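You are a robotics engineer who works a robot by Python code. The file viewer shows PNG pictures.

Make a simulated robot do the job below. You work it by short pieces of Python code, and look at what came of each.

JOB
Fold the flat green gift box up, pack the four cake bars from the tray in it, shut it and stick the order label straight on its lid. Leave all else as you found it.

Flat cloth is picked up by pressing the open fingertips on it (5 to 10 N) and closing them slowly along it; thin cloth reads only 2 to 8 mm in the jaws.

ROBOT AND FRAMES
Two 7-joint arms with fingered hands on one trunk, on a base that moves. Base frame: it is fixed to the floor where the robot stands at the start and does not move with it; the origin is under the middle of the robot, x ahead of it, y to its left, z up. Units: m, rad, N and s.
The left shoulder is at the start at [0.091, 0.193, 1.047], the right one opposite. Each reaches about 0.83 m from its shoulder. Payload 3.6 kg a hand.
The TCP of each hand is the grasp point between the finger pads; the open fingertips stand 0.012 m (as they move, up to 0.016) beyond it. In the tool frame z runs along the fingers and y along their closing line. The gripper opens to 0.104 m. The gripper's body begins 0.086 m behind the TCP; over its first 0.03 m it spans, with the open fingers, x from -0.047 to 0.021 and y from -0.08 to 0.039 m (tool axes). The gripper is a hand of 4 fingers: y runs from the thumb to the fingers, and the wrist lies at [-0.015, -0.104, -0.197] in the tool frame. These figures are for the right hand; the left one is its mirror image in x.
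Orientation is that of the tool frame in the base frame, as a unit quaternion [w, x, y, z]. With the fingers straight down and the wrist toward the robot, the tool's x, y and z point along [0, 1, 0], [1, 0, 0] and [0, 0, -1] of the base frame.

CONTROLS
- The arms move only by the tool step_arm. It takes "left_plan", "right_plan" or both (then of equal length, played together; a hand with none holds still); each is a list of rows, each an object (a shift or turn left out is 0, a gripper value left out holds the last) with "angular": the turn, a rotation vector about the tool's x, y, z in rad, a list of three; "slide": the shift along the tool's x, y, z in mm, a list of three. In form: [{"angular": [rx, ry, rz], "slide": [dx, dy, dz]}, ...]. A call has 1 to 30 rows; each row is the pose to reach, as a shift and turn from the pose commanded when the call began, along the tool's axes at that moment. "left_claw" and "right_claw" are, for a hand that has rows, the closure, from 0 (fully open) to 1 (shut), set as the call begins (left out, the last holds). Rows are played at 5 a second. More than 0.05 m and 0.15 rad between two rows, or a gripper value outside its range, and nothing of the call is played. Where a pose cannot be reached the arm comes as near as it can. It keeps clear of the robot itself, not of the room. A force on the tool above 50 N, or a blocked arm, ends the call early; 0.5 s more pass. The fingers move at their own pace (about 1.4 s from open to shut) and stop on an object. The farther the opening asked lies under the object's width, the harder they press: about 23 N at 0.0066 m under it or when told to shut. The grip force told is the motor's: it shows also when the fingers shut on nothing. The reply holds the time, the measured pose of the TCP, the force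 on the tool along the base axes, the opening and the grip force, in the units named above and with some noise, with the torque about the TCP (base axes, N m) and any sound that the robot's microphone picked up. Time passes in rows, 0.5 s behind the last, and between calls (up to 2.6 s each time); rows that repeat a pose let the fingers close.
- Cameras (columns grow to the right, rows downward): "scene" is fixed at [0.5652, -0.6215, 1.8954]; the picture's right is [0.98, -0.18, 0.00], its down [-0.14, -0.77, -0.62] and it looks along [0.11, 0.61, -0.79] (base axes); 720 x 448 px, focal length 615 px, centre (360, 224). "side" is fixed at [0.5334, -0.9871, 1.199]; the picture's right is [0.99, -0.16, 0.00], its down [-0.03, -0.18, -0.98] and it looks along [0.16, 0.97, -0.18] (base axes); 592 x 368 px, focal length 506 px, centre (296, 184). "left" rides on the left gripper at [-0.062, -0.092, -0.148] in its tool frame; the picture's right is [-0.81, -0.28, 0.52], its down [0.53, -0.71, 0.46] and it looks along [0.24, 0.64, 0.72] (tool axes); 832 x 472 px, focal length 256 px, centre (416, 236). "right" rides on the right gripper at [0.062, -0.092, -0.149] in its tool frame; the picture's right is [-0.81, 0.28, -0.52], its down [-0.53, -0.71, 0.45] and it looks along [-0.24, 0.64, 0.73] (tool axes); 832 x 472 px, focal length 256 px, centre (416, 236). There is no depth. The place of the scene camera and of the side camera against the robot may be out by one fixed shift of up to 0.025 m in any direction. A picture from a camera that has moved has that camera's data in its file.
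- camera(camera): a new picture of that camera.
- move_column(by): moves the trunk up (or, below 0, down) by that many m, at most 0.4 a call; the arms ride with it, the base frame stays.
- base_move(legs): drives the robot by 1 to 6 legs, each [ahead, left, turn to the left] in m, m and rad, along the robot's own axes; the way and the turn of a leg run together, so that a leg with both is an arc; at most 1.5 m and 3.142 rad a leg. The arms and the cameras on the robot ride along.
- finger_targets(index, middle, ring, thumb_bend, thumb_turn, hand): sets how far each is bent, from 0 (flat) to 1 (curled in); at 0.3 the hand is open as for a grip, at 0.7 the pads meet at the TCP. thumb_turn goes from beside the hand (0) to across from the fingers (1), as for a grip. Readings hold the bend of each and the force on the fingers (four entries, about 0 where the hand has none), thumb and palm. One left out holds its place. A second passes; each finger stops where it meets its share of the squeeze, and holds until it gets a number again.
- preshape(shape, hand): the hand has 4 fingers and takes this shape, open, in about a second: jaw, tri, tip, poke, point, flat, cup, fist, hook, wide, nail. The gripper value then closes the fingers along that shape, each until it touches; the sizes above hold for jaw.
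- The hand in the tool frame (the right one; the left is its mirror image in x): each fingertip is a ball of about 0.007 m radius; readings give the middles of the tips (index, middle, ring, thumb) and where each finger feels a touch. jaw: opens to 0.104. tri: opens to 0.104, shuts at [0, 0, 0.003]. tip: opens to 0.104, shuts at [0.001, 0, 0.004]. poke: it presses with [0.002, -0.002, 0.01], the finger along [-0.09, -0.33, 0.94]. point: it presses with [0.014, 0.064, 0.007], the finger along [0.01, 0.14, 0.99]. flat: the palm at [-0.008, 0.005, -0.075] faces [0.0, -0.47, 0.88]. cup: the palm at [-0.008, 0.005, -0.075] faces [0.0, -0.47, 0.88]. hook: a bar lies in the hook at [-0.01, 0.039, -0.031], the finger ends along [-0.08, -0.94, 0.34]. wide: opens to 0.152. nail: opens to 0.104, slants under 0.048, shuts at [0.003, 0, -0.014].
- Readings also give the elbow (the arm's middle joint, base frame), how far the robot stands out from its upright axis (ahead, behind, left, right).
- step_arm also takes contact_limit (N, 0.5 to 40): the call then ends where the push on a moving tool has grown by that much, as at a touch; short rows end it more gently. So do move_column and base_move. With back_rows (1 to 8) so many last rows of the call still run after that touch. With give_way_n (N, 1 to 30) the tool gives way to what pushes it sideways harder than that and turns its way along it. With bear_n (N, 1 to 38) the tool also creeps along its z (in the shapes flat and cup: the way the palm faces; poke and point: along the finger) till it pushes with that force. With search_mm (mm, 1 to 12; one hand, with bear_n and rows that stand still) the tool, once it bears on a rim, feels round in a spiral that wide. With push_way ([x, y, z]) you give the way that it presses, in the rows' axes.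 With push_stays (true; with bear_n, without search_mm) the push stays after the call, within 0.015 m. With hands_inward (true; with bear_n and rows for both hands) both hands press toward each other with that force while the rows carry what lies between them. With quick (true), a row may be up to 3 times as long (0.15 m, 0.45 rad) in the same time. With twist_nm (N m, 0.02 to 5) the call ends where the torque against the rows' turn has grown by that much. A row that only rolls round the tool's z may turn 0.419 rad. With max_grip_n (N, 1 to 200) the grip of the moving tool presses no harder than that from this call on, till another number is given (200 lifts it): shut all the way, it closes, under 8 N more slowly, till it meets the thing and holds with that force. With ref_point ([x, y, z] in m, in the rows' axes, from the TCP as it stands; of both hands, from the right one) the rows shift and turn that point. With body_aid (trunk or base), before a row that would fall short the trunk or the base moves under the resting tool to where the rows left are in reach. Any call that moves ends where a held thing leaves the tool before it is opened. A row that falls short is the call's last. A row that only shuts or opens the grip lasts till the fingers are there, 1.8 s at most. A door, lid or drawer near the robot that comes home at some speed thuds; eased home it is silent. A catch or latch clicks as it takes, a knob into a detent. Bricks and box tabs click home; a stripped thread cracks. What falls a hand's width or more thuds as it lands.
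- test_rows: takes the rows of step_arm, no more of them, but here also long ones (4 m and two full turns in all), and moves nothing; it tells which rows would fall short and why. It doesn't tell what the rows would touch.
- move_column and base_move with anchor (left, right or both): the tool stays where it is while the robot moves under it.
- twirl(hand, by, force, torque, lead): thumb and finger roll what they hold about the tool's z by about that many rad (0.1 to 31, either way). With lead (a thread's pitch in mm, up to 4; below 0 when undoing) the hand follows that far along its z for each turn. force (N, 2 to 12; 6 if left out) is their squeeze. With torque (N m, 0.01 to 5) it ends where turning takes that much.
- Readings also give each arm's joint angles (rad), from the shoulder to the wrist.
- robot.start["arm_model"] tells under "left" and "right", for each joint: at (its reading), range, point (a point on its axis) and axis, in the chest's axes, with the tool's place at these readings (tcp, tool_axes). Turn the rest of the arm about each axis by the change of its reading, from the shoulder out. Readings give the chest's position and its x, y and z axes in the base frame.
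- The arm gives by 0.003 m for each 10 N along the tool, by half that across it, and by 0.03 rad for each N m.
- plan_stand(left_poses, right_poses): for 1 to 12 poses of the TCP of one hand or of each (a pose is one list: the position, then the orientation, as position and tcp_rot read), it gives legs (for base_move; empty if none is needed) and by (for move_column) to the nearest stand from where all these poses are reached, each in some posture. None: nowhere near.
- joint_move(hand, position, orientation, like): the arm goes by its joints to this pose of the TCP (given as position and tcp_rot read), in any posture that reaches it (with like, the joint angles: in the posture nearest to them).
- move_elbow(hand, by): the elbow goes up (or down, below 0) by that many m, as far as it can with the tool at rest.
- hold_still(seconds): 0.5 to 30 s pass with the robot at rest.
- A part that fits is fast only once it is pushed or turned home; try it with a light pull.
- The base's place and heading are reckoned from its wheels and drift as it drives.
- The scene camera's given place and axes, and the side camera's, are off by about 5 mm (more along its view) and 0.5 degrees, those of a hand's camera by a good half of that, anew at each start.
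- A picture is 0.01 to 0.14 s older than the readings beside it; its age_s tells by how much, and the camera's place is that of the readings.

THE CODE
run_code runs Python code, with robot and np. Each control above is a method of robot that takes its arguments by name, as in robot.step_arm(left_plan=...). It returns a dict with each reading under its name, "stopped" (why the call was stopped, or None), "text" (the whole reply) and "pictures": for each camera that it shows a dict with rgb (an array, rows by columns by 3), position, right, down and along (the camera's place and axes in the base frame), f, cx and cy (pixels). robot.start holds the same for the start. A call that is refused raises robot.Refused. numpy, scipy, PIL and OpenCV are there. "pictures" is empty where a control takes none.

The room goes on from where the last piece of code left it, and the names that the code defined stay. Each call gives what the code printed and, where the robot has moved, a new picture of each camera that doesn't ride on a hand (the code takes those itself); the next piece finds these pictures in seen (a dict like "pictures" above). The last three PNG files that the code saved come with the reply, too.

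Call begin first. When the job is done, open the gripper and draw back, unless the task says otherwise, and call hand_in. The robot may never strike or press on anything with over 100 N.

Request:
begin()

```text
The code runs in /workdir/runs/start0.
time: 0.0
left_position: [0.4769, 0.3321, 1.0752]
left_tcp_rot: [0.0, 0.707, 0.707, 0.0]
left_wrist_force: [-0.6, -0.3, -0.2]
left_ft_torque: [0.02, -0.01, 0.01]
left_opening: 0.1036
left_gripper_force: 0.1
left_shape: jaw
left_bend: [0.3, 0.3, 0.3, 0.3, 0.97]
left_finger forces: [0.0, 0.0, 0.1, 0.0, 0.0, 0.0]
left_fingertips: [[-0.0061, 0.0577, 0.0029], [0.0111, 0.0592, 0.0041], [0.0272, 0.0599, 0.0003], [-0.0003, -0.0584, 0.0022]]
left_joint angles: [1.951, 1.077, -0.398, 1.918, 1.307, -2.011, 0.55]
left_elbow: [0.25, 0.4633, 1.0347]
right_position: [0.4752, -0.1062, 1.0345]
right_tcp_rot: [0.001, 0.707, 0.707, 0.001]
right_wrist_force: [0.0, -0.4, -0.1]
right_ft_torque: [-0.02, 0.02, -0.04]
right_opening: 0.1038
right_gripper_force: 0.1
right_shape: jaw
right_bend: [0.3, 0.3, 0.3, 0.3, 0.97]
right_finger forces: [0.1, 0.0, 0.0, 0.0, 0.0, 0.0]
right_fingertips: [[0.0059, 0.0583, 0.0034], [-0.0113, 0.0583, 0.0037], [-0.0276, 0.0587, 0.0002], [0.0002, -0.059, 0.0018]]
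right_joint angles: [2.225, 0.653, -0.925, 2.126, -1.88, 2.007, -1.895]
right_elbow: [0.3514, -0.3651, 1.0765]
trunk travel left (down, up): [-0.275, 0.261]
robot x, y, heading: [-0.0032, 0.0021, -0.003]
stands out: [0.553, 0.288, 0.539, 0.438]
chest position: [0.075, 0.0005, 1.059]
chest axes: [[0.8142, 0.0, -0.5806], [0.0, 1.0, 0.0], [0.5806, 0.0, 0.8142]]
at 0 s; pictures: scene, side
```

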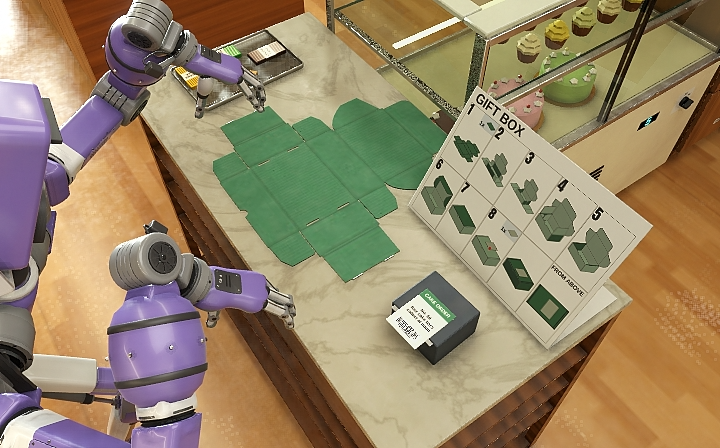

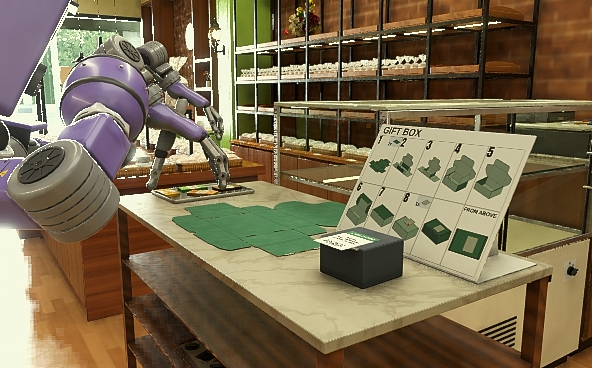

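```python
from PIL import Image
import numpy as np, json
def save(p,name,box=None,s=1):
    im=Image.fromarray(p['rgb'] if isinstance(p,dict) else p)
    if box: im=im.crop(box)
    if s!=1: im=im.resize((int(im.width*s),int(im.height*s)),Image.LANCZOS)
    im.save(name)
P=robot.start['pictures']
print(robot.start.keys())
print(robot.start['arm_model'])
save(P['scene'],'a.png',(400,75,660,355),4)
l=robot.camera(camera='left'); r=robot.camera(camera='right')
print(l['text'])
save(l['pictures']['left'],'b.png',None,1.5); save(r['pictures']['right'],'c.png',None,1.5)
print({k:v for k,v in l['pictures']['left'].items() if k!='rgb'})
```

```text
dict_keys(['stopped', 'text', 'time', 'left_position', 'left_tcp_rot', 'left_wrist_force', 'left_ft_torque', 'left_opening', 'left_gripper_force', 'left_shape', 'left_bend', 'left_finger forces', 'left_fingertips', 'left_joint angles', 'left_elbow', 'right_position', 'right_tcp_rot', 'right_wrist_force', 'right_ft_torque', 'right_opening', 'right_gripper_force', 'right_shape', 'right_bend', 'right_finger forces', 'right_fingertips', 'right_joint angles', 'right_elbow', 'trunk travel left (down, up)', 'robot x, y, heading', 'stands out', 'chest position', 'chest axes', 'pictures', 'arm_model'])
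{'left': {'at': [1.95093, 1.07634, -0.39881, 1.91881, 1.30655, -2.0101, 0.55048], 'range': [[-1.15192, 2.96706], [-0.40143, 2.56563], [-2.56563, 2.56563], [0.03491, 2.51327], [-2.86234, 2.86234], [-2.00713, 2.00713], [-3.00197, 3.00197]], 'point': [[0.02, 0.1246, 0.0], [0.02, 0.1926, 0.0], [0.0612, 0.275, 0.0165], [0.1568, 0.4619, 0.0836], [0.1526, 0.4405, 0.1778], [0.1187, 0.3478, 0.3469], [0.1711, 0.3478, 0.3304]], 'axis': [[0.0, -1.0, 0.0], [-0.3711, 0.0, 0.9286], [-0.4406, -0.8802, -0.1761], [0.8973, -0.4373, -0.0596], [0.1734, 0.4734, -0.8636], [-0.1574, -0.8523, -0.4988], [-0.9536, -0.0001, 0.3009]], 'slides': [False, False, False, False, False, False, False], 'tcp': [0.3182, 0.3328, 0.2469], 'tool_axes': [[-0.0001, 1.0, 0.0], [0.8143, 0.0, 0.5805], [0.5805, 0.0, -0.8143]]}, 'right': {'at': [2.22512, 0.6531, -0.92468, 2.12564, -1.87885, 2.00695, -1.8956], 'range': [[-1.15192, 2.96706], [-0.40143, 2.56563], [-2.56563, 2.56563], [0.03491, 2.51327], [-2.86234, 2.86234], [-2.00713, 2.00713], [-3.00197, 3.00197]], 'point': [[0.02, -0.1246, 0.0], [0.02, -0.1926, 0.0], [0.079, -0.2495, 0.0452], [0.2172, -0.3637, 0.1733], [0.2039, -0.2898, 0.2343], [0.142, -0.1216, 0.3131], [0.1944, -0.1216, 0.2966]], 'axis': [[0.0, -1.0, 0.0], [0.6086, 0.0, -0.7935], [0.6302, -0.6076, 0.4833], [-0.7762, -0.4783, 0.4109], [-0.3163, 0.8591, 0.4024], [-0.2843, 0.3188, -0.9042], [0.9539, 0.0, -0.3]], 'slides': [False, False, False, False, False, False, False], 'tcp': [0.3416, -0.1066, 0.2133], 'tool_axes': [[-0.0001, 1.0, -0.0003], [0.8137, 0.0003, 0.5813], [0.5813, -0.0002, -0.8137]]}}
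taken
{'position': array([0.3854, 0.2703, 1.2223]), 'right': array([-0.2755, -0.8089, -0.5193]), 'down': array([-0.7124,  0.5346, -0.4547]), 'along': array([ 0.6454,  0.2448, -0.7235]), 'f': 255.5, 'cx': 416.0, 'cy': 236.0, 'age_s': 0.049}
at 0 s; pictures: a.png, b.png, c.png
```

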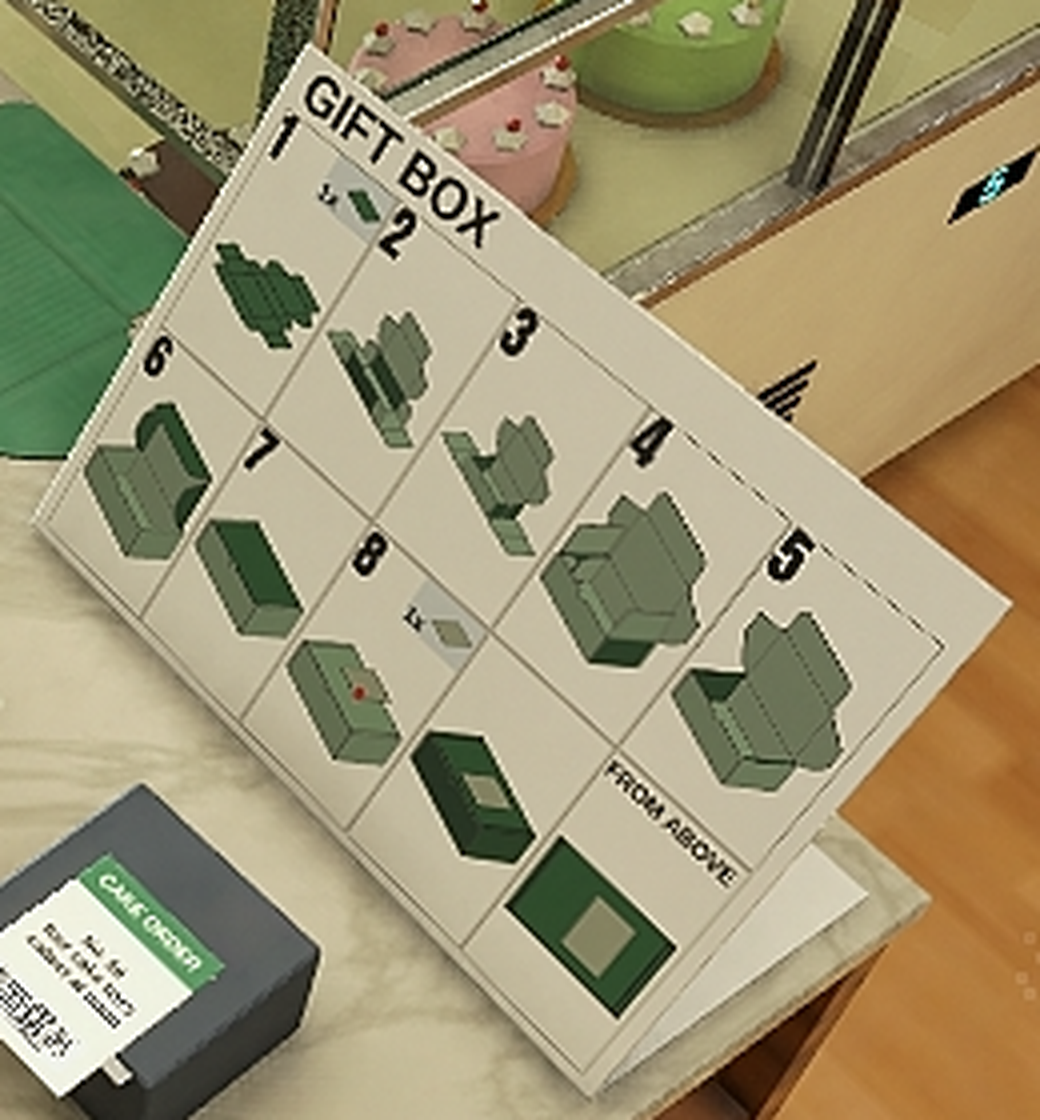

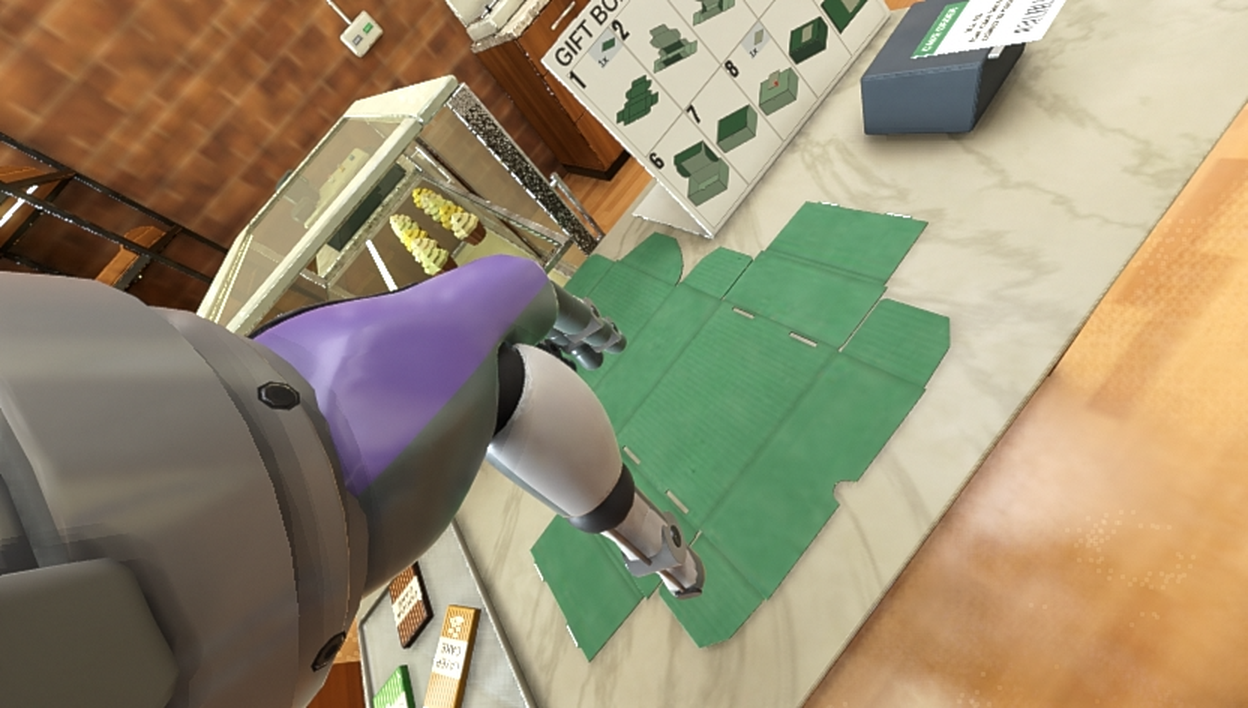

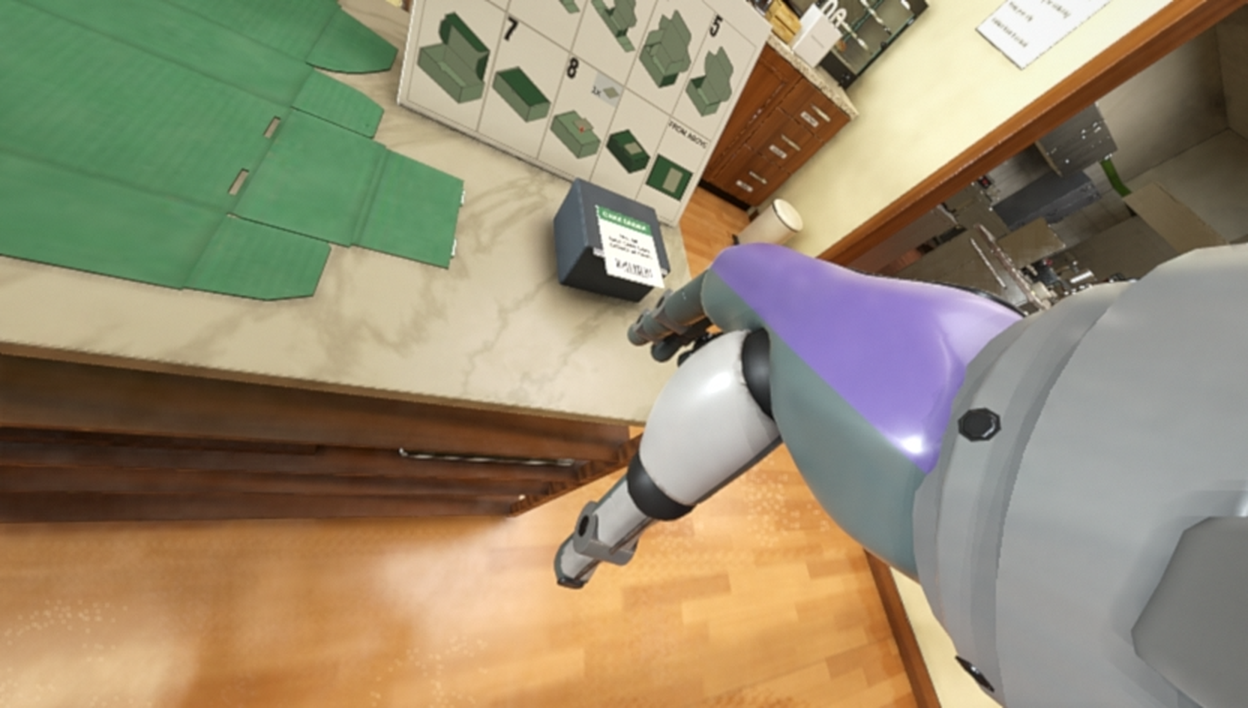

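```python
from scipy.spatial.transform import Rotation as Rot
np.set_printoptions(precision=4,suppress=True,linewidth=160)
def ray(p,u,v):
    d=np.array(p['along'])+np.array(p['right'])*(u-p['cx'])/p['f']+np.array(p['down'])*(v-p['cy'])/p['f']
    return np.array(p['position']),d/np.linalg.norm(d)
def onz(p,u,v,z):
    o,d=ray(p,u,v); return o+d*(z-o[2])/d[2]
def proj(p,X):
    d=np.array(X)-np.array(p['position'])
    z=d@np.array(p['along'])
    return np.stack([p['cx']+p['f']*(d@np.array(p['right']))/z,p['cy']+p['f']*(d@np.array(p['down']))/z],-1)
def tri(obs):
    A=np.zeros((3,3));b=np.zeros(3)
    for p,u,v in obs:
        o,d=ray(p,u,v);M=np.eye(3)-np.outer(d,d);A+=M;b+=M@o
    X=np.linalg.solve(A,b)
    return X,[np.round(proj(p,X)-[u,v],1) for p,u,v in obs]
L0=l['pictures']['left'];R0=r['pictures']['right'];S0=P['scene'];D0=P['side']
save(S0,'a.png',(160,20,460,300),4)
save(D0,'b.png',(120,110,560,330),3)
save(L0,'c.png',(340,110,660,450),3.5)
for k in P: print({a:b for a,b in P[k].items() if a!='rgb'})
print([m for m in dir(robot) if not m.startswith('_')])
```

```text
{'position': array([ 0.5652, -0.6215,  1.8954]), 'right': array([ 0.9836, -0.1805,  0.    ]), 'down': array([-0.1419, -0.7735, -0.6177]), 'along': array([ 0.1115,  0.6076, -0.7864]), 'f': 615.4, 'cx': 360.0, 'cy': 224.0, 'age_s': 0.078}
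{'position': array([ 0.383, -0.045,  1.183]), 'right': array([ 0.2754, -0.8105,  0.517 ]), 'down': array([-0.7135, -0.5328, -0.4551]), 'along': array([ 0.6443, -0.2436, -0.7249]), 'f': 255.5, 'cx': 416.0, 'cy': 236.0, 'age_s': 0.033}
{'position': array([0.3854, 0.2703, 1.2223]), 'right': array([-0.2755, -0.8089, -0.5193]), 'down': array([-0.7124,  0.5346, -0.4547]), 'along': array([ 0.6454,  0.2448, -0.7235]), 'f': 255.5, 'cx': 416.0, 'cy': 236.0, 'age_s': 0.049}
{'position': array([ 0.5334, -0.9871,  1.199 ]), 'right': array([ 0.9873, -0.1591,  0.    ]), 'down': array([-0.029 , -0.18  , -0.9832]), 'along': array([ 0.1565,  0.9707, -0.1823]), 'f': 505.5, 'cx': 296.0, 'cy': 184.0, 'age_s': 0.064}
['Refused', 'start']
at 0 s; pictures: a.png, b.png, c.png
```

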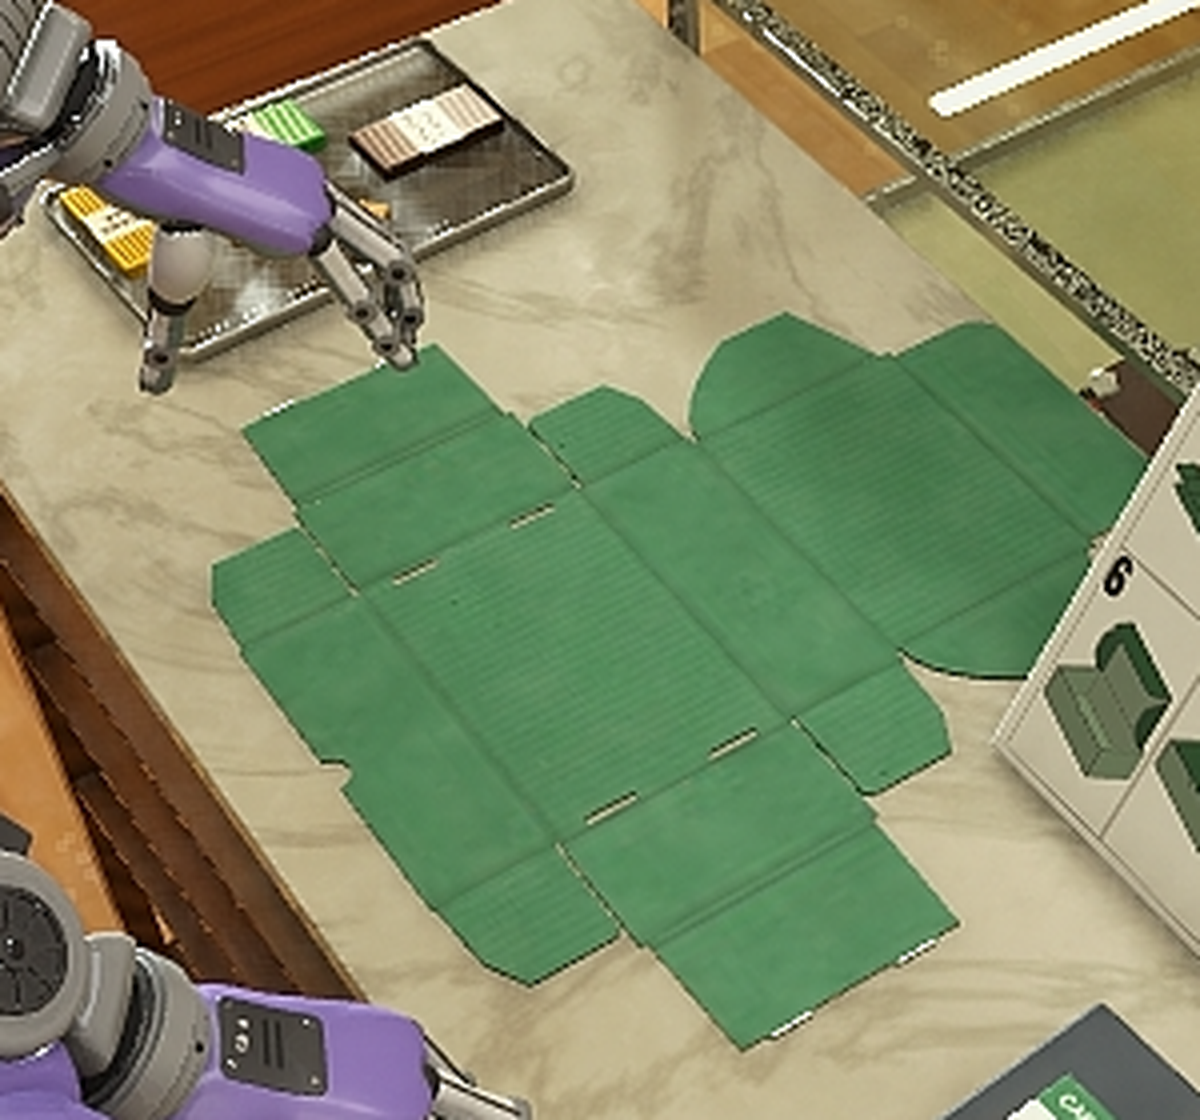

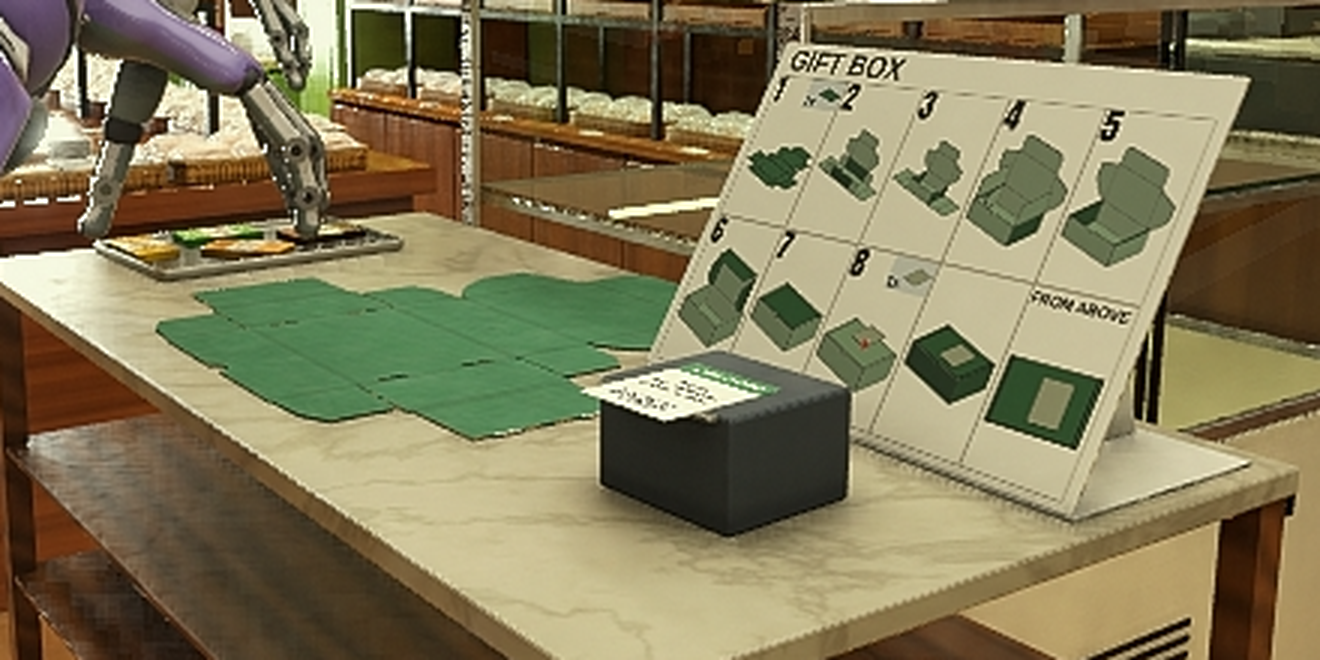

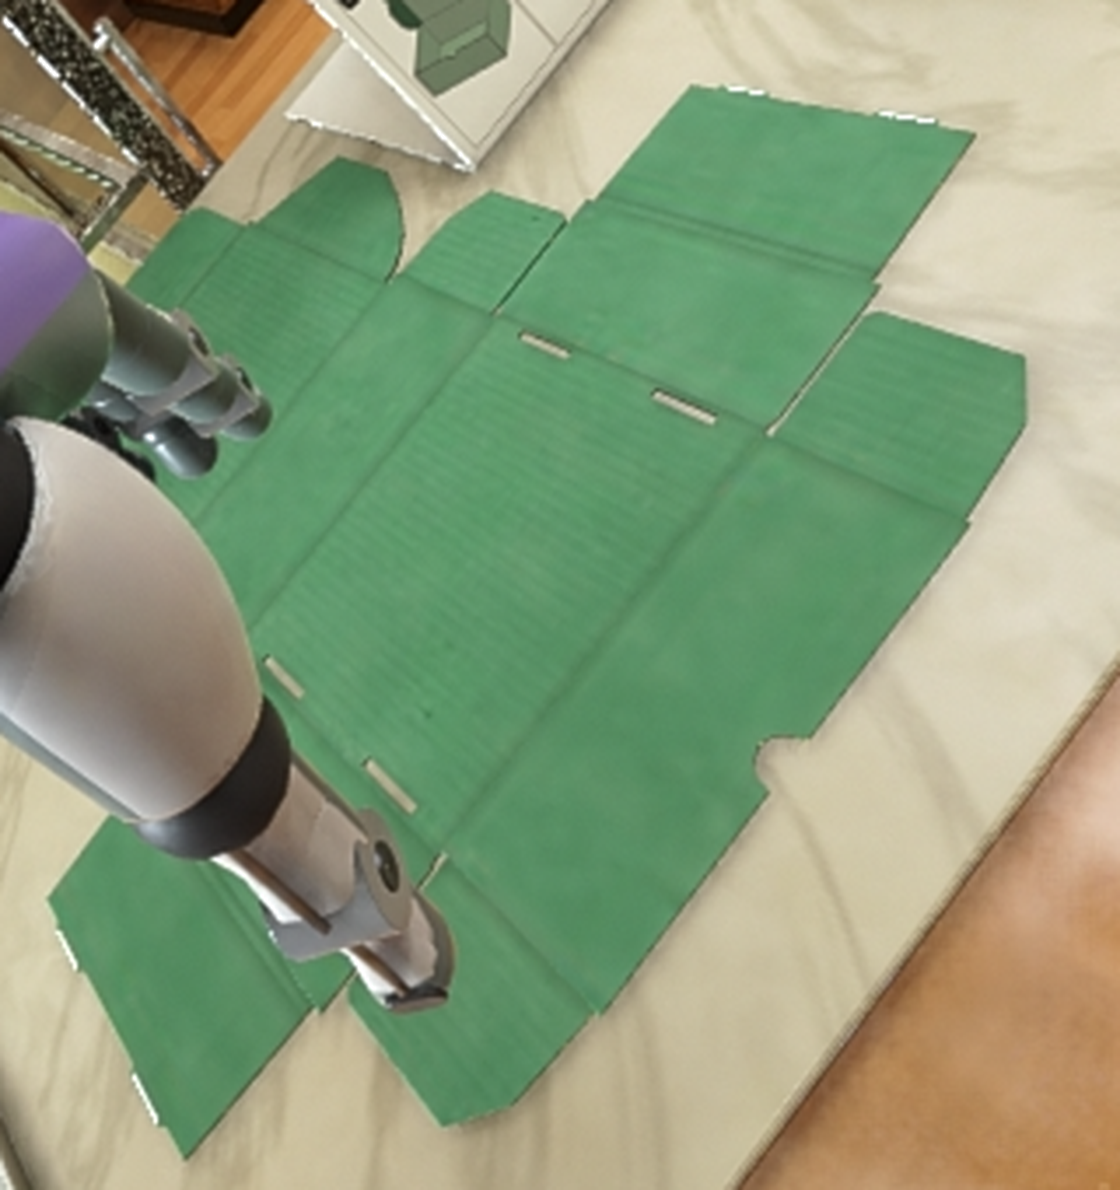

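```python
import cv2
def sc(u,v): return (S0,160+u/4,20+v/4)
def lf(u,v): return (L0,340+u/3.5,110+v/3.5)
def rt(u,v): return (R0,u/1.5,v/1.5)
def sd(u,v): return (D0,120+u/3,110+v/3)
for n,o in dict(rf_near=[lf(976,132),rt(449,268)],rf_far=[lf(692,86),rt(464,181)],sl=[lf(770,434),rt(229,213)],sl2=[lf(497,314),rt(290,107)]).items():
    print(n,tri(o))
for n,o in dict(rf_near=[sc(742,1050),lf(976,132),rt(449,268),sd(478,440)],rf_far=[sc(959,924),lf(692,86),rt(464,181)],lfn=[sc(243,431),lf(186,1158)]).items():
    print(n,tri(o))
```

```text
rf_near (array([0.6418, 0.0495, 0.8525]), [array([-0.6, -1.1]), array([-0.8,  0.9])])
rf_far (array([0.7607, 0.1047, 0.8536]), [array([-0.6, -1.3]), array([-0.9,  1.1])])
sl (array([0.568 , 0.1917, 0.8546]), [array([-0.9, -1.4]), array([-1.6,  1.3])])
sl2 (array([0.6991, 0.2516, 0.8573]), [array([-0.6, -1. ]), array([-1. ,  1.1])])
rf_near (array([0.6556, 0.0482, 0.8431]), [array([-1.3,  0.4]), array([-7.1, -1.7]), array([4. , 0.1]), array([-3.8,  1.6])])
rf_far (array([0.7773, 0.1048, 0.8419]), [array([-2.9,  1. ]), array([-4.6, -0.6]), array([2.7, 2.2])])
lfn (array([0.4258, 0.5436, 0.8464]), [array([-1.6,  1.6]), array([-3. , -3.1])])
at 0 s; pictures: none, as the robot has not moved
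```

```python
def ortho(p,z,x0,x1,y0,y1,res=0.001,grid=0.05):
    # up = +x, left=+y
    xs=np.arange(x1,x0,-res); ys=np.arange(y1,y0,-res)
    X,Y=np.meshgrid(xs,ys,indexing='ij')
    uv=proj(p,np.stack([X,Y,np.full_like(X,z)],-1)).astype(np.float32)
    im=cv2.remap(p['rgb'],uv[...,0]-0.5,uv[...,1]-0.5,cv2.INTER_CUBIC)
    im=np.ascontiguousarray(im)
    if grid:
        for x in np.arange(np.ceil(x0/grid)*grid,x1,grid):
            r_=int(round((x1-x)/res)); cv2.line(im,(0,r_),(14,r_),(255,0,0),1); cv2.putText(im,'%.2f'%x,(15,r_+4),0,0.4,(255,0,0),1)
            for y in np.arange(np.ceil(y0/grid)*grid,y1,grid):
                c_=int(round((y1-y)/res)); cv2.drawMarker(im,(c_,r_),(255,0,0),cv2.MARKER_CROSS,5,1)
        for y in np.arange(np.ceil(y0/grid)*grid,y1,grid):
            c_=int(round((y1-y)/res)); cv2.putText(im,'%.2f'%y,(c_-14,12),0,0.4,(255,0,0),1)
    return im
save(ortho(S0,0.85,0.2,1.25,-0.45,1.0,0.001,0.1),'a.png')
save(ortho(L0,0.853,0.3,1.1,-0.2,0.8,0.0008,0.05),'b.png')
```

```text
at 0 s; pictures: a.png, b.png
```

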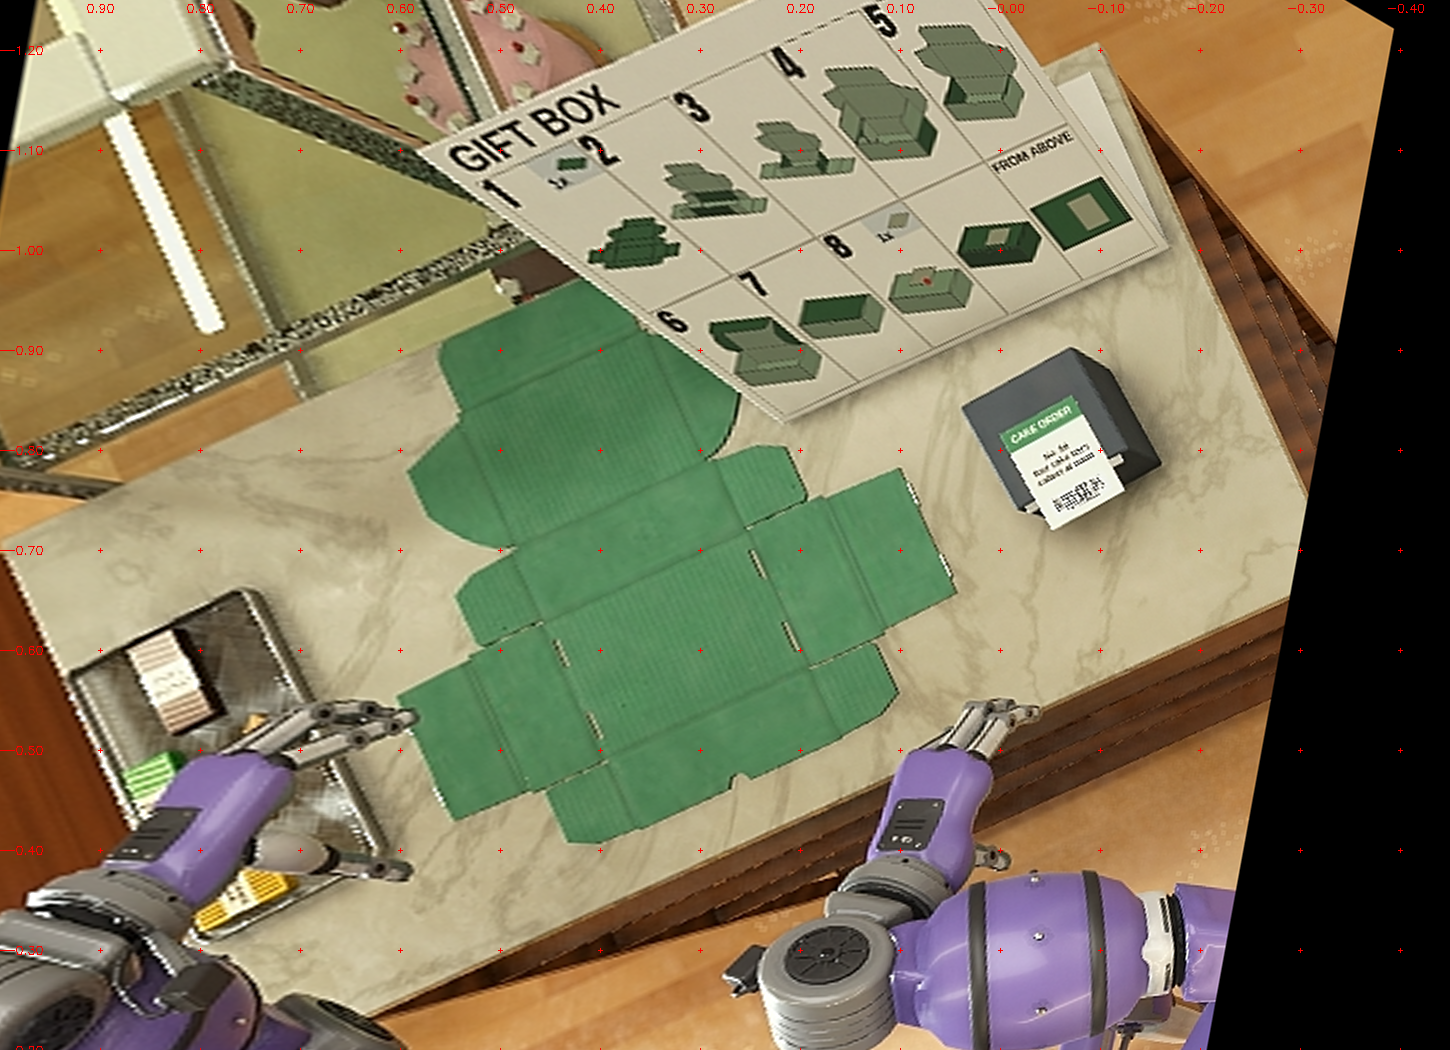

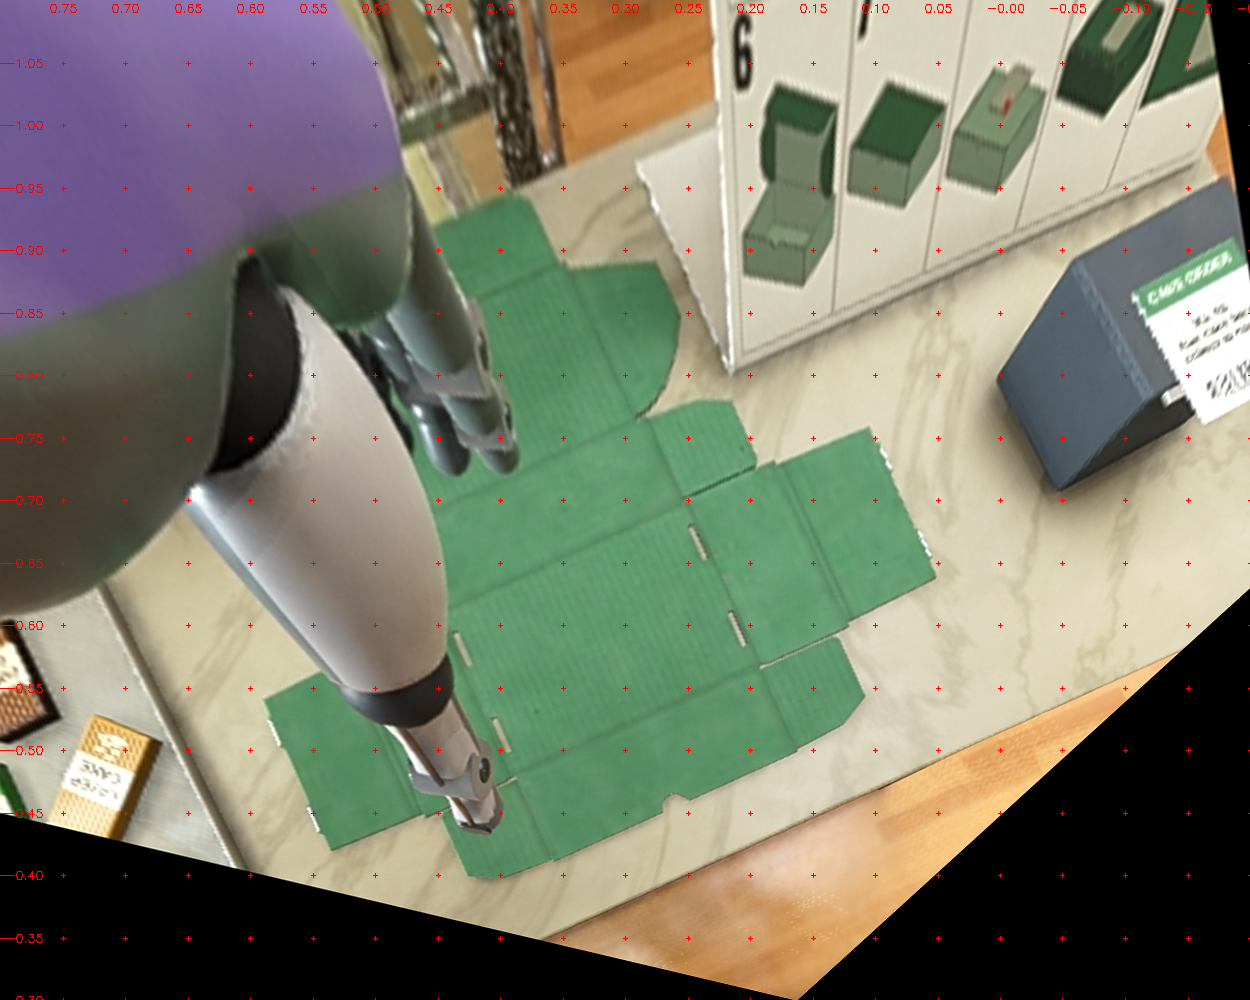

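```python
ST=dict(robot.start)
def upd(r):
    for k,v in r.items():
        if k not in('pictures','text','arm_model'): ST[k]=v
    return r
def q2R(q): return Rot.from_quat([q[1],q[2],q[3],q[0]]).as_matrix()
def R2q(R):
    q=Rot.from_matrix(R).as_quat(); return [float(q[3]),float(q[0]),float(q[1]),float(q[2])]
def pose(h): return np.array(ST[h+'_position']),q2R(ST[h+'_tcp_rot'])
r=upd(robot.move_column(by=0.12)); print(r['text'])
r=upd(robot.base_move(legs=[[0,0,0.428],[0,0.05,0]])); print(r['text'])
```

```text
time: 2.0
left_position: [0.4778, 0.3337, 1.1937]
left_tcp_rot: [-0.002, 0.707, 0.707, -0.003]
left_wrist_force: [0.4, 0.5, 0.0]
left_ft_torque: [0.0, -0.02, 0.01]
left_opening: 0.1036
left_gripper_force: 0.0
left_shape: jaw
left_bend: [0.3, 0.3, 0.3, 0.3, 0.97]
left_finger forces: [0.0, 0.1, 0.0, 0.0, 0.1, 0.1]
left_fingertips: [[-0.0061, 0.0577, 0.0029], [0.0111, 0.0592, 0.0041], [0.0272, 0.0599, 0.0003], [-0.0003, -0.0584, 0.0022]]
left_joint angles: [1.887, 1.025, -0.447, 1.836, 1.257, -2.012, 0.51]
left_elbow: [0.2478, 0.4524, 1.1554]
right_position: [0.4775, -0.1065, 1.1531]
right_tcp_rot: [0.0, 0.707, 0.707, -0.001]
right_wrist_force: [-0.4, 0.1, 0.1]
right_ft_torque: [0.01, 0.02, -0.01]
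right_opening: 0.1038
right_gripper_force: 0.0
right_shape: jaw
right_bend: [0.3, 0.3, 0.3, 0.3, 0.97]
right_finger forces: [0.0, 0.1, 0.0, 0.0, 0.1, 0.1]
right_fingertips: [[0.0059, 0.0583, 0.0034], [-0.0113, 0.0583, 0.0037], [-0.0276, 0.0587, 0.0002], [0.0002, -0.059, 0.0018]]
right_joint angles: [2.189, 0.674, -1.026, 2.046, -1.862, 1.916, -1.934]
right_elbow: [0.3274, -0.3657, 1.2026]
trunk travel left (down, up): [-0.395, 0.141]
robot x, y, heading: [-0.0032, 0.0021, -0.003]
stands out: [0.554, 0.26, 0.529, 0.441]
chest position: [0.0541, 0.0006, 1.1696]
chest axes: [[0.8761, 0.0, -0.4821], [0.0, 1.0, 0.0], [0.4821, 0.0, 0.8761]]
time: 4.8
left_position: [0.2761, 0.5461, 1.1947]
left_tcp_rot: [0.0, 0.541, 0.841, -0.001]
left_wrist_force: [-0.2, 0.4, -0.1]
left_ft_torque: [-0.01, -0.02, 0.01]
left_opening: 0.1036
left_gripper_force: 0.0
left_shape: jaw
left_bend: [0.3, 0.3, 0.3, 0.3, 0.97]
left_finger forces: [0.0, 0.0, 0.1, 0.0, 0.0, 0.1]
left_fingertips: [[-0.0061, 0.0577, 0.0029], [0.0111, 0.0592, 0.0041], [0.0272, 0.0599, 0.0003], [-0.0003, -0.0584, 0.0022]]
left_joint angles: [1.888, 1.025, -0.447, 1.838, 1.257, -2.012, 0.51]
left_elbow: [0.0148, 0.5579, 1.1542]
right_position: [0.4591, 0.1467, 1.1549]
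right_tcp_rot: [-0.001, 0.54, 0.842, 0.0]
right_wrist_force: [1.1, -0.4, 0.0]
right_ft_torque: [0.0, 0.01, 0.03]
right_opening: 0.1038
right_gripper_force: 0.1
right_shape: jaw
right_bend: [0.3, 0.3, 0.3, 0.3, 0.97]
right_finger forces: [0.1, 0.1, 0.0, 0.0, 0.1, 0.0]
right_fingertips: [[0.0059, 0.0583, 0.0034], [-0.0113, 0.0583, 0.0037], [-0.0276, 0.0587, 0.0002], [0.0002, -0.059, 0.0018]]
right_joint angles: [2.19, 0.674, -1.026, 2.046, -1.862, 1.916, -1.934]
right_elbow: [0.4301, -0.1543, 1.2056]
trunk travel left (down, up): [-0.393, 0.143]
robot x, y, heading: [-0.0194, 0.0458, 0.43]
stands out: [0.553, 0.26, 0.53, 0.441]
chest position: [0.0291, 0.0679, 1.1697]
chest axes: [[0.797, 0.3641, -0.4818], [-0.4158, 0.9095, -0.0005], [0.438, 0.2007, 0.8763]]
at 5 s; pictures: scene, side
```

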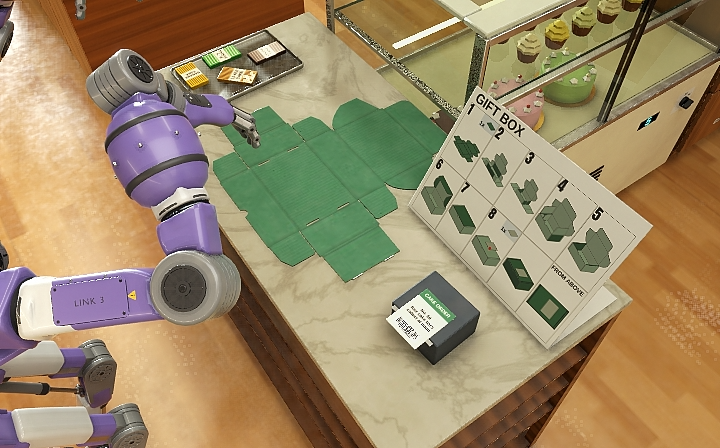

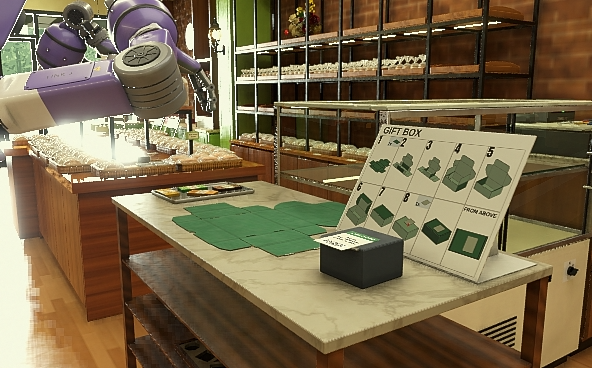

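```python
lib=r'''
import numpy as np, cv2
from PIL import Image
from scipy.spatial.transform import Rotation as Rot, Slerp
from scipy.optimize import least_squares
WA=0.43; WO=np.array([-0.0194,0.0458,0.0]); WR=Rot.from_euler('z',WA).as_matrix()
def b2w(p): return (np.array(p)-WO)@WR
def w2b(p): return np.array(p)@WR.T+WO
def v2w(v): return np.array(v)@WR
def camW(p):
    q=dict(p); q['position']=b2w(p['position'])
    for k in('right','down','along'): q[k]=v2w(p[k])
    return q
def pose(h): return b2w(ST[h+'_position']),WR.T@q2R(ST[h+'_tcp_rot'])
def force(h): return v2w(ST[h+'_wrist_force'])
def tips(h):
    p,R=pose(h); return p+np.array(ST[h+'_fingertips'])@R.T
def cam(n):
    r=upd(robot.camera(camera=n)); return camW(r['pictures'][n])
def rot(ax,deg): return Rot.from_euler(ax,deg,degrees=True).as_matrix()
RD=np.array([[0,1,0],[1,0,0],[0,0,-1.]])
def ori(yaw=0,pitch=0,roll=0):
    # fingers down, wrist to robot; pitch>0 tilts fingers forward(+x); roll about x ; then yaw about z
    return rot('z',yaw)@rot('y',-pitch)@rot('x',roll)@RD
CMD={}
def sync(h=None):
    for k in ([h] if h else ['left','right']): CMD[k]=pose(k)
def show(r=None,hs=('left','right')):
    if r is not None and r.get('stopped'): print('STOPPED:',r['stopped'])
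    if r is not None:
        for ln in r['text'].split('\n'):
            k=ln.split(':')[0]
            if not(k.startswith('left_') or k.startswith('right_') or k in('time','trunk travel left (down, up)','robot x, y, heading','stands out','chest position','chest axes')): print('  >',ln)
    for h in hs:
        p,R=pose(h)
        print(h,'p',p.round(4),'z',R[:,2].round(2),'y',R[:,1].round(2),'F',force(h).round(1),'open',ST[h+'_opening'],'ff',ST[h+'_finger forces'])
def interp(p0,R0,wps,ds,da):
    out=[]
    for p1,R1 in wps:
        p1=np.array(p1,float)
        rv=Rot.from_matrix(R0.T@R1).as_rotvec()
        n=max(1,int(np.ceil(max(np.linalg.norm(p1-p0)/ds,np.linalg.norm(rv)/da)-1e-6)))
        for i in range(1,n+1): out.append((p0+(p1-p0)*i/n,R0@Rot.from_rotvec(rv*i/n).as_matrix()))
        p0,R0=p1,R1
    return out
def torows(base,ps):
    p0,R0=base
    return [dict(slide=[float(x) for x in R0.T@(p-p0)*1000],angular=[float(x) for x in Rot.from_matrix(R0.T@R).as_rotvec()]) for p,R in ps]
def play(paths,claw={},quiet=False,**kw):
    # paths: hand -> list of (p,R), equal length
    n=len(next(iter(paths.values()))); r=None; i=0
    while i<n:
        j=min(n,i+30)
        for h,ps in paths.items():
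            for k in range(i,j):
                if np.linalg.norm(Rot.from_matrix(CMD[h][1].T@ps[k][1]).as_rotvec())>2.9: j=max(k,i+1); break
        a=dict(kw)
        for h,ps in paths.items():
            a[h+'_plan']=torows(CMD[h],ps[i:j])
            if h in claw and claw[h] is not None: a[h+'_claw']=claw[h]
        r=upd(robot.step_arm(**a))
        bad=False
        for h,ps in paths.items():
            p,R=pose(h); e=np.linalg.norm(p-ps[j-1][0]); ea=np.linalg.norm(Rot.from_matrix(R.T@ps[j-1][1]).as_rotvec())
            if r['stopped'] or 'bear_n' in kw or 'give_way_n' in kw or e>0.008 or ea>0.06:
                CMD[h]=(p,R); bad=bad or bool(r['stopped']) or not('bear_n' in kw or 'give_way_n' in kw)
                if not r['stopped'] and bad: print('!! off target',h,round(e,4),round(ea,3))
            else: CMD[h]=ps[j-1]
        if bad: break
        i=j
    if not quiet or r['stopped']: show(r,list(paths))
    return r
def go(h,p=None,R=None,via=[],ds=0.03,da=0.12,claw=None,hold=0,fresh=False,**kw):
    if fresh: sync(h)
    p0,R0=CMD[h]
    wps=list(via)+[(p0 if p is None else np.array(p,float),R0 if R is None else R)]
    ps=interp(p0,R0,wps,ds,da); ps+= [ps[-1]]*hold
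    return play({h:ps},{h:claw},**kw)
def rel(h,d,**kw): return go(h,CMD[h][0]+np.array(d,float),**kw)
def go2(L,Rr,ds=0.03,da=0.12,claw={},**kw):
    # L,Rr lists of waypoints (same count)
    out={'left':[],'right':[]}; cur={h:CMD[h] for h in out}
    for a,b in zip(L,Rr):
        w={'left':a,'right':b}
        n=max(len(interp(*cur[h],[w[h]],ds,da)) for h in out)
        for h in out:
            p0,R0=cur[h]; p1,R1=np.array(w[h][0],float),w[h][1]; rv=Rot.from_matrix(R0.T@R1).as_rotvec()
            out[h]+=[(p0+(p1-p0)*i/n,R0@Rot.from_rotvec(rv*i/n).as_matrix()) for i in range(1,n+1)]
            cur[h]=(p1,R1)
    return play(out,claw,**kw)
def test(h,wps,ds=0.1,da=0.4):
    ps=interp(*CMD[h],wps,ds,da)
    return robot.test_rows(**{h+'_plan':torows(CMD[h],ps[:30])})['text']
AM=robot.start['arm_model']
def chest(): return b2w(ST['chest position']),WR.T@np.array(ST['chest axes']).T
def fk(h,q,ch=None):
    m=AM[h]; c,C=ch or chest(); R=np.eye(3); t=np.zeros(3); pts=[]
    for i in range(7):
        a=np.array(m['axis'][i]); a=a/np.linalg.norm(a); o=np.array(m['point'][i])
        pts.append(c+C@(R@o+t))
        Ri=Rot.from_rotvec(a*(q[i]-m['at'][i])).as_matrix()
        t=t+R@(o-Ri@o); R=R@Ri
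    return c+C@(R@np.array(m['tcp'])+t),C@R@np.array(m['tool_axes']).T,np.array(pts)
def ik(h,p,R,q0=None,ch=None,w=0.002,marg=0.03):
    m=AM[h]; lo,hi=np.array(m['range']).T; lo=lo+marg; hi=hi-marg
    q0=np.clip(np.array(ST[h+'_joint angles'] if q0 is None else q0,float),lo+1e-4,hi-1e-4); ch=ch or chest()
    def f(q):
        a,A,_=fk(h,q,ch); return np.r_[a-p,0.2*Rot.from_matrix(R.T@A).as_rotvec(),w*(q-q0)]
    s=least_squares(f,q0,bounds=(lo,hi),max_nfev=60)
    return s.x,np.linalg.norm(s.fun[:3]),np.linalg.norm(s.fun[3:6])/0.2
'''
open('lib.py','w').write(lib); exec(lib)
sync()
for h in('left','right'):
    a,A,pts=fk(h,ST[h+'_joint angles']); print(a,pose(h)[0]); print(A.round(3)); print(pts)
S1=camW(seen['scene'])
save(ortho(S1,0.85,0.3,1.2,-0.75,0.75,0.001,0.1),'a.png')
Lc=cam('left');Rc=cam('right');save(Lc,'b.png',None,1.5);save(Rc,'c.png',None,1.5)
```

```text
[0.4762 0.3321 1.1944] [0.4772 0.3316 1.1947]
[[ 0.002  1.    -0.004]
 [ 1.    -0.002 -0.   ]
 [-0.    -0.004 -1.   ]]
[[0.071  0.1244 1.16  ]
 [0.0711 0.1925 1.16  ]
 [0.1189 0.2724 1.151 ]
 [0.246  0.4524 1.1538]
 [0.299  0.4339 1.2325]
 [0.3725 0.3473 1.392 ]
 [0.4055 0.3472 1.348 ]]
[ 0.4756 -0.1074  1.1539] [ 0.477  -0.1078  1.1549]
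[[ 0.001  1.     0.001]
 [ 1.    -0.001 -0.001]
 [-0.001  0.001 -1.   ]]
[[ 0.0707 -0.1248  1.1601]
 [ 0.0706 -0.1928  1.1602]
 [ 0.1431 -0.2513  1.1686]
 [ 0.3262 -0.3683  1.2053]
 [ 0.3585 -0.2945  1.2589]
 [ 0.371  -0.1222  1.3511]
 [ 0.4041 -0.1222  1.3072]]
at 5 s; pictures: a.png, b.png, c.png
```

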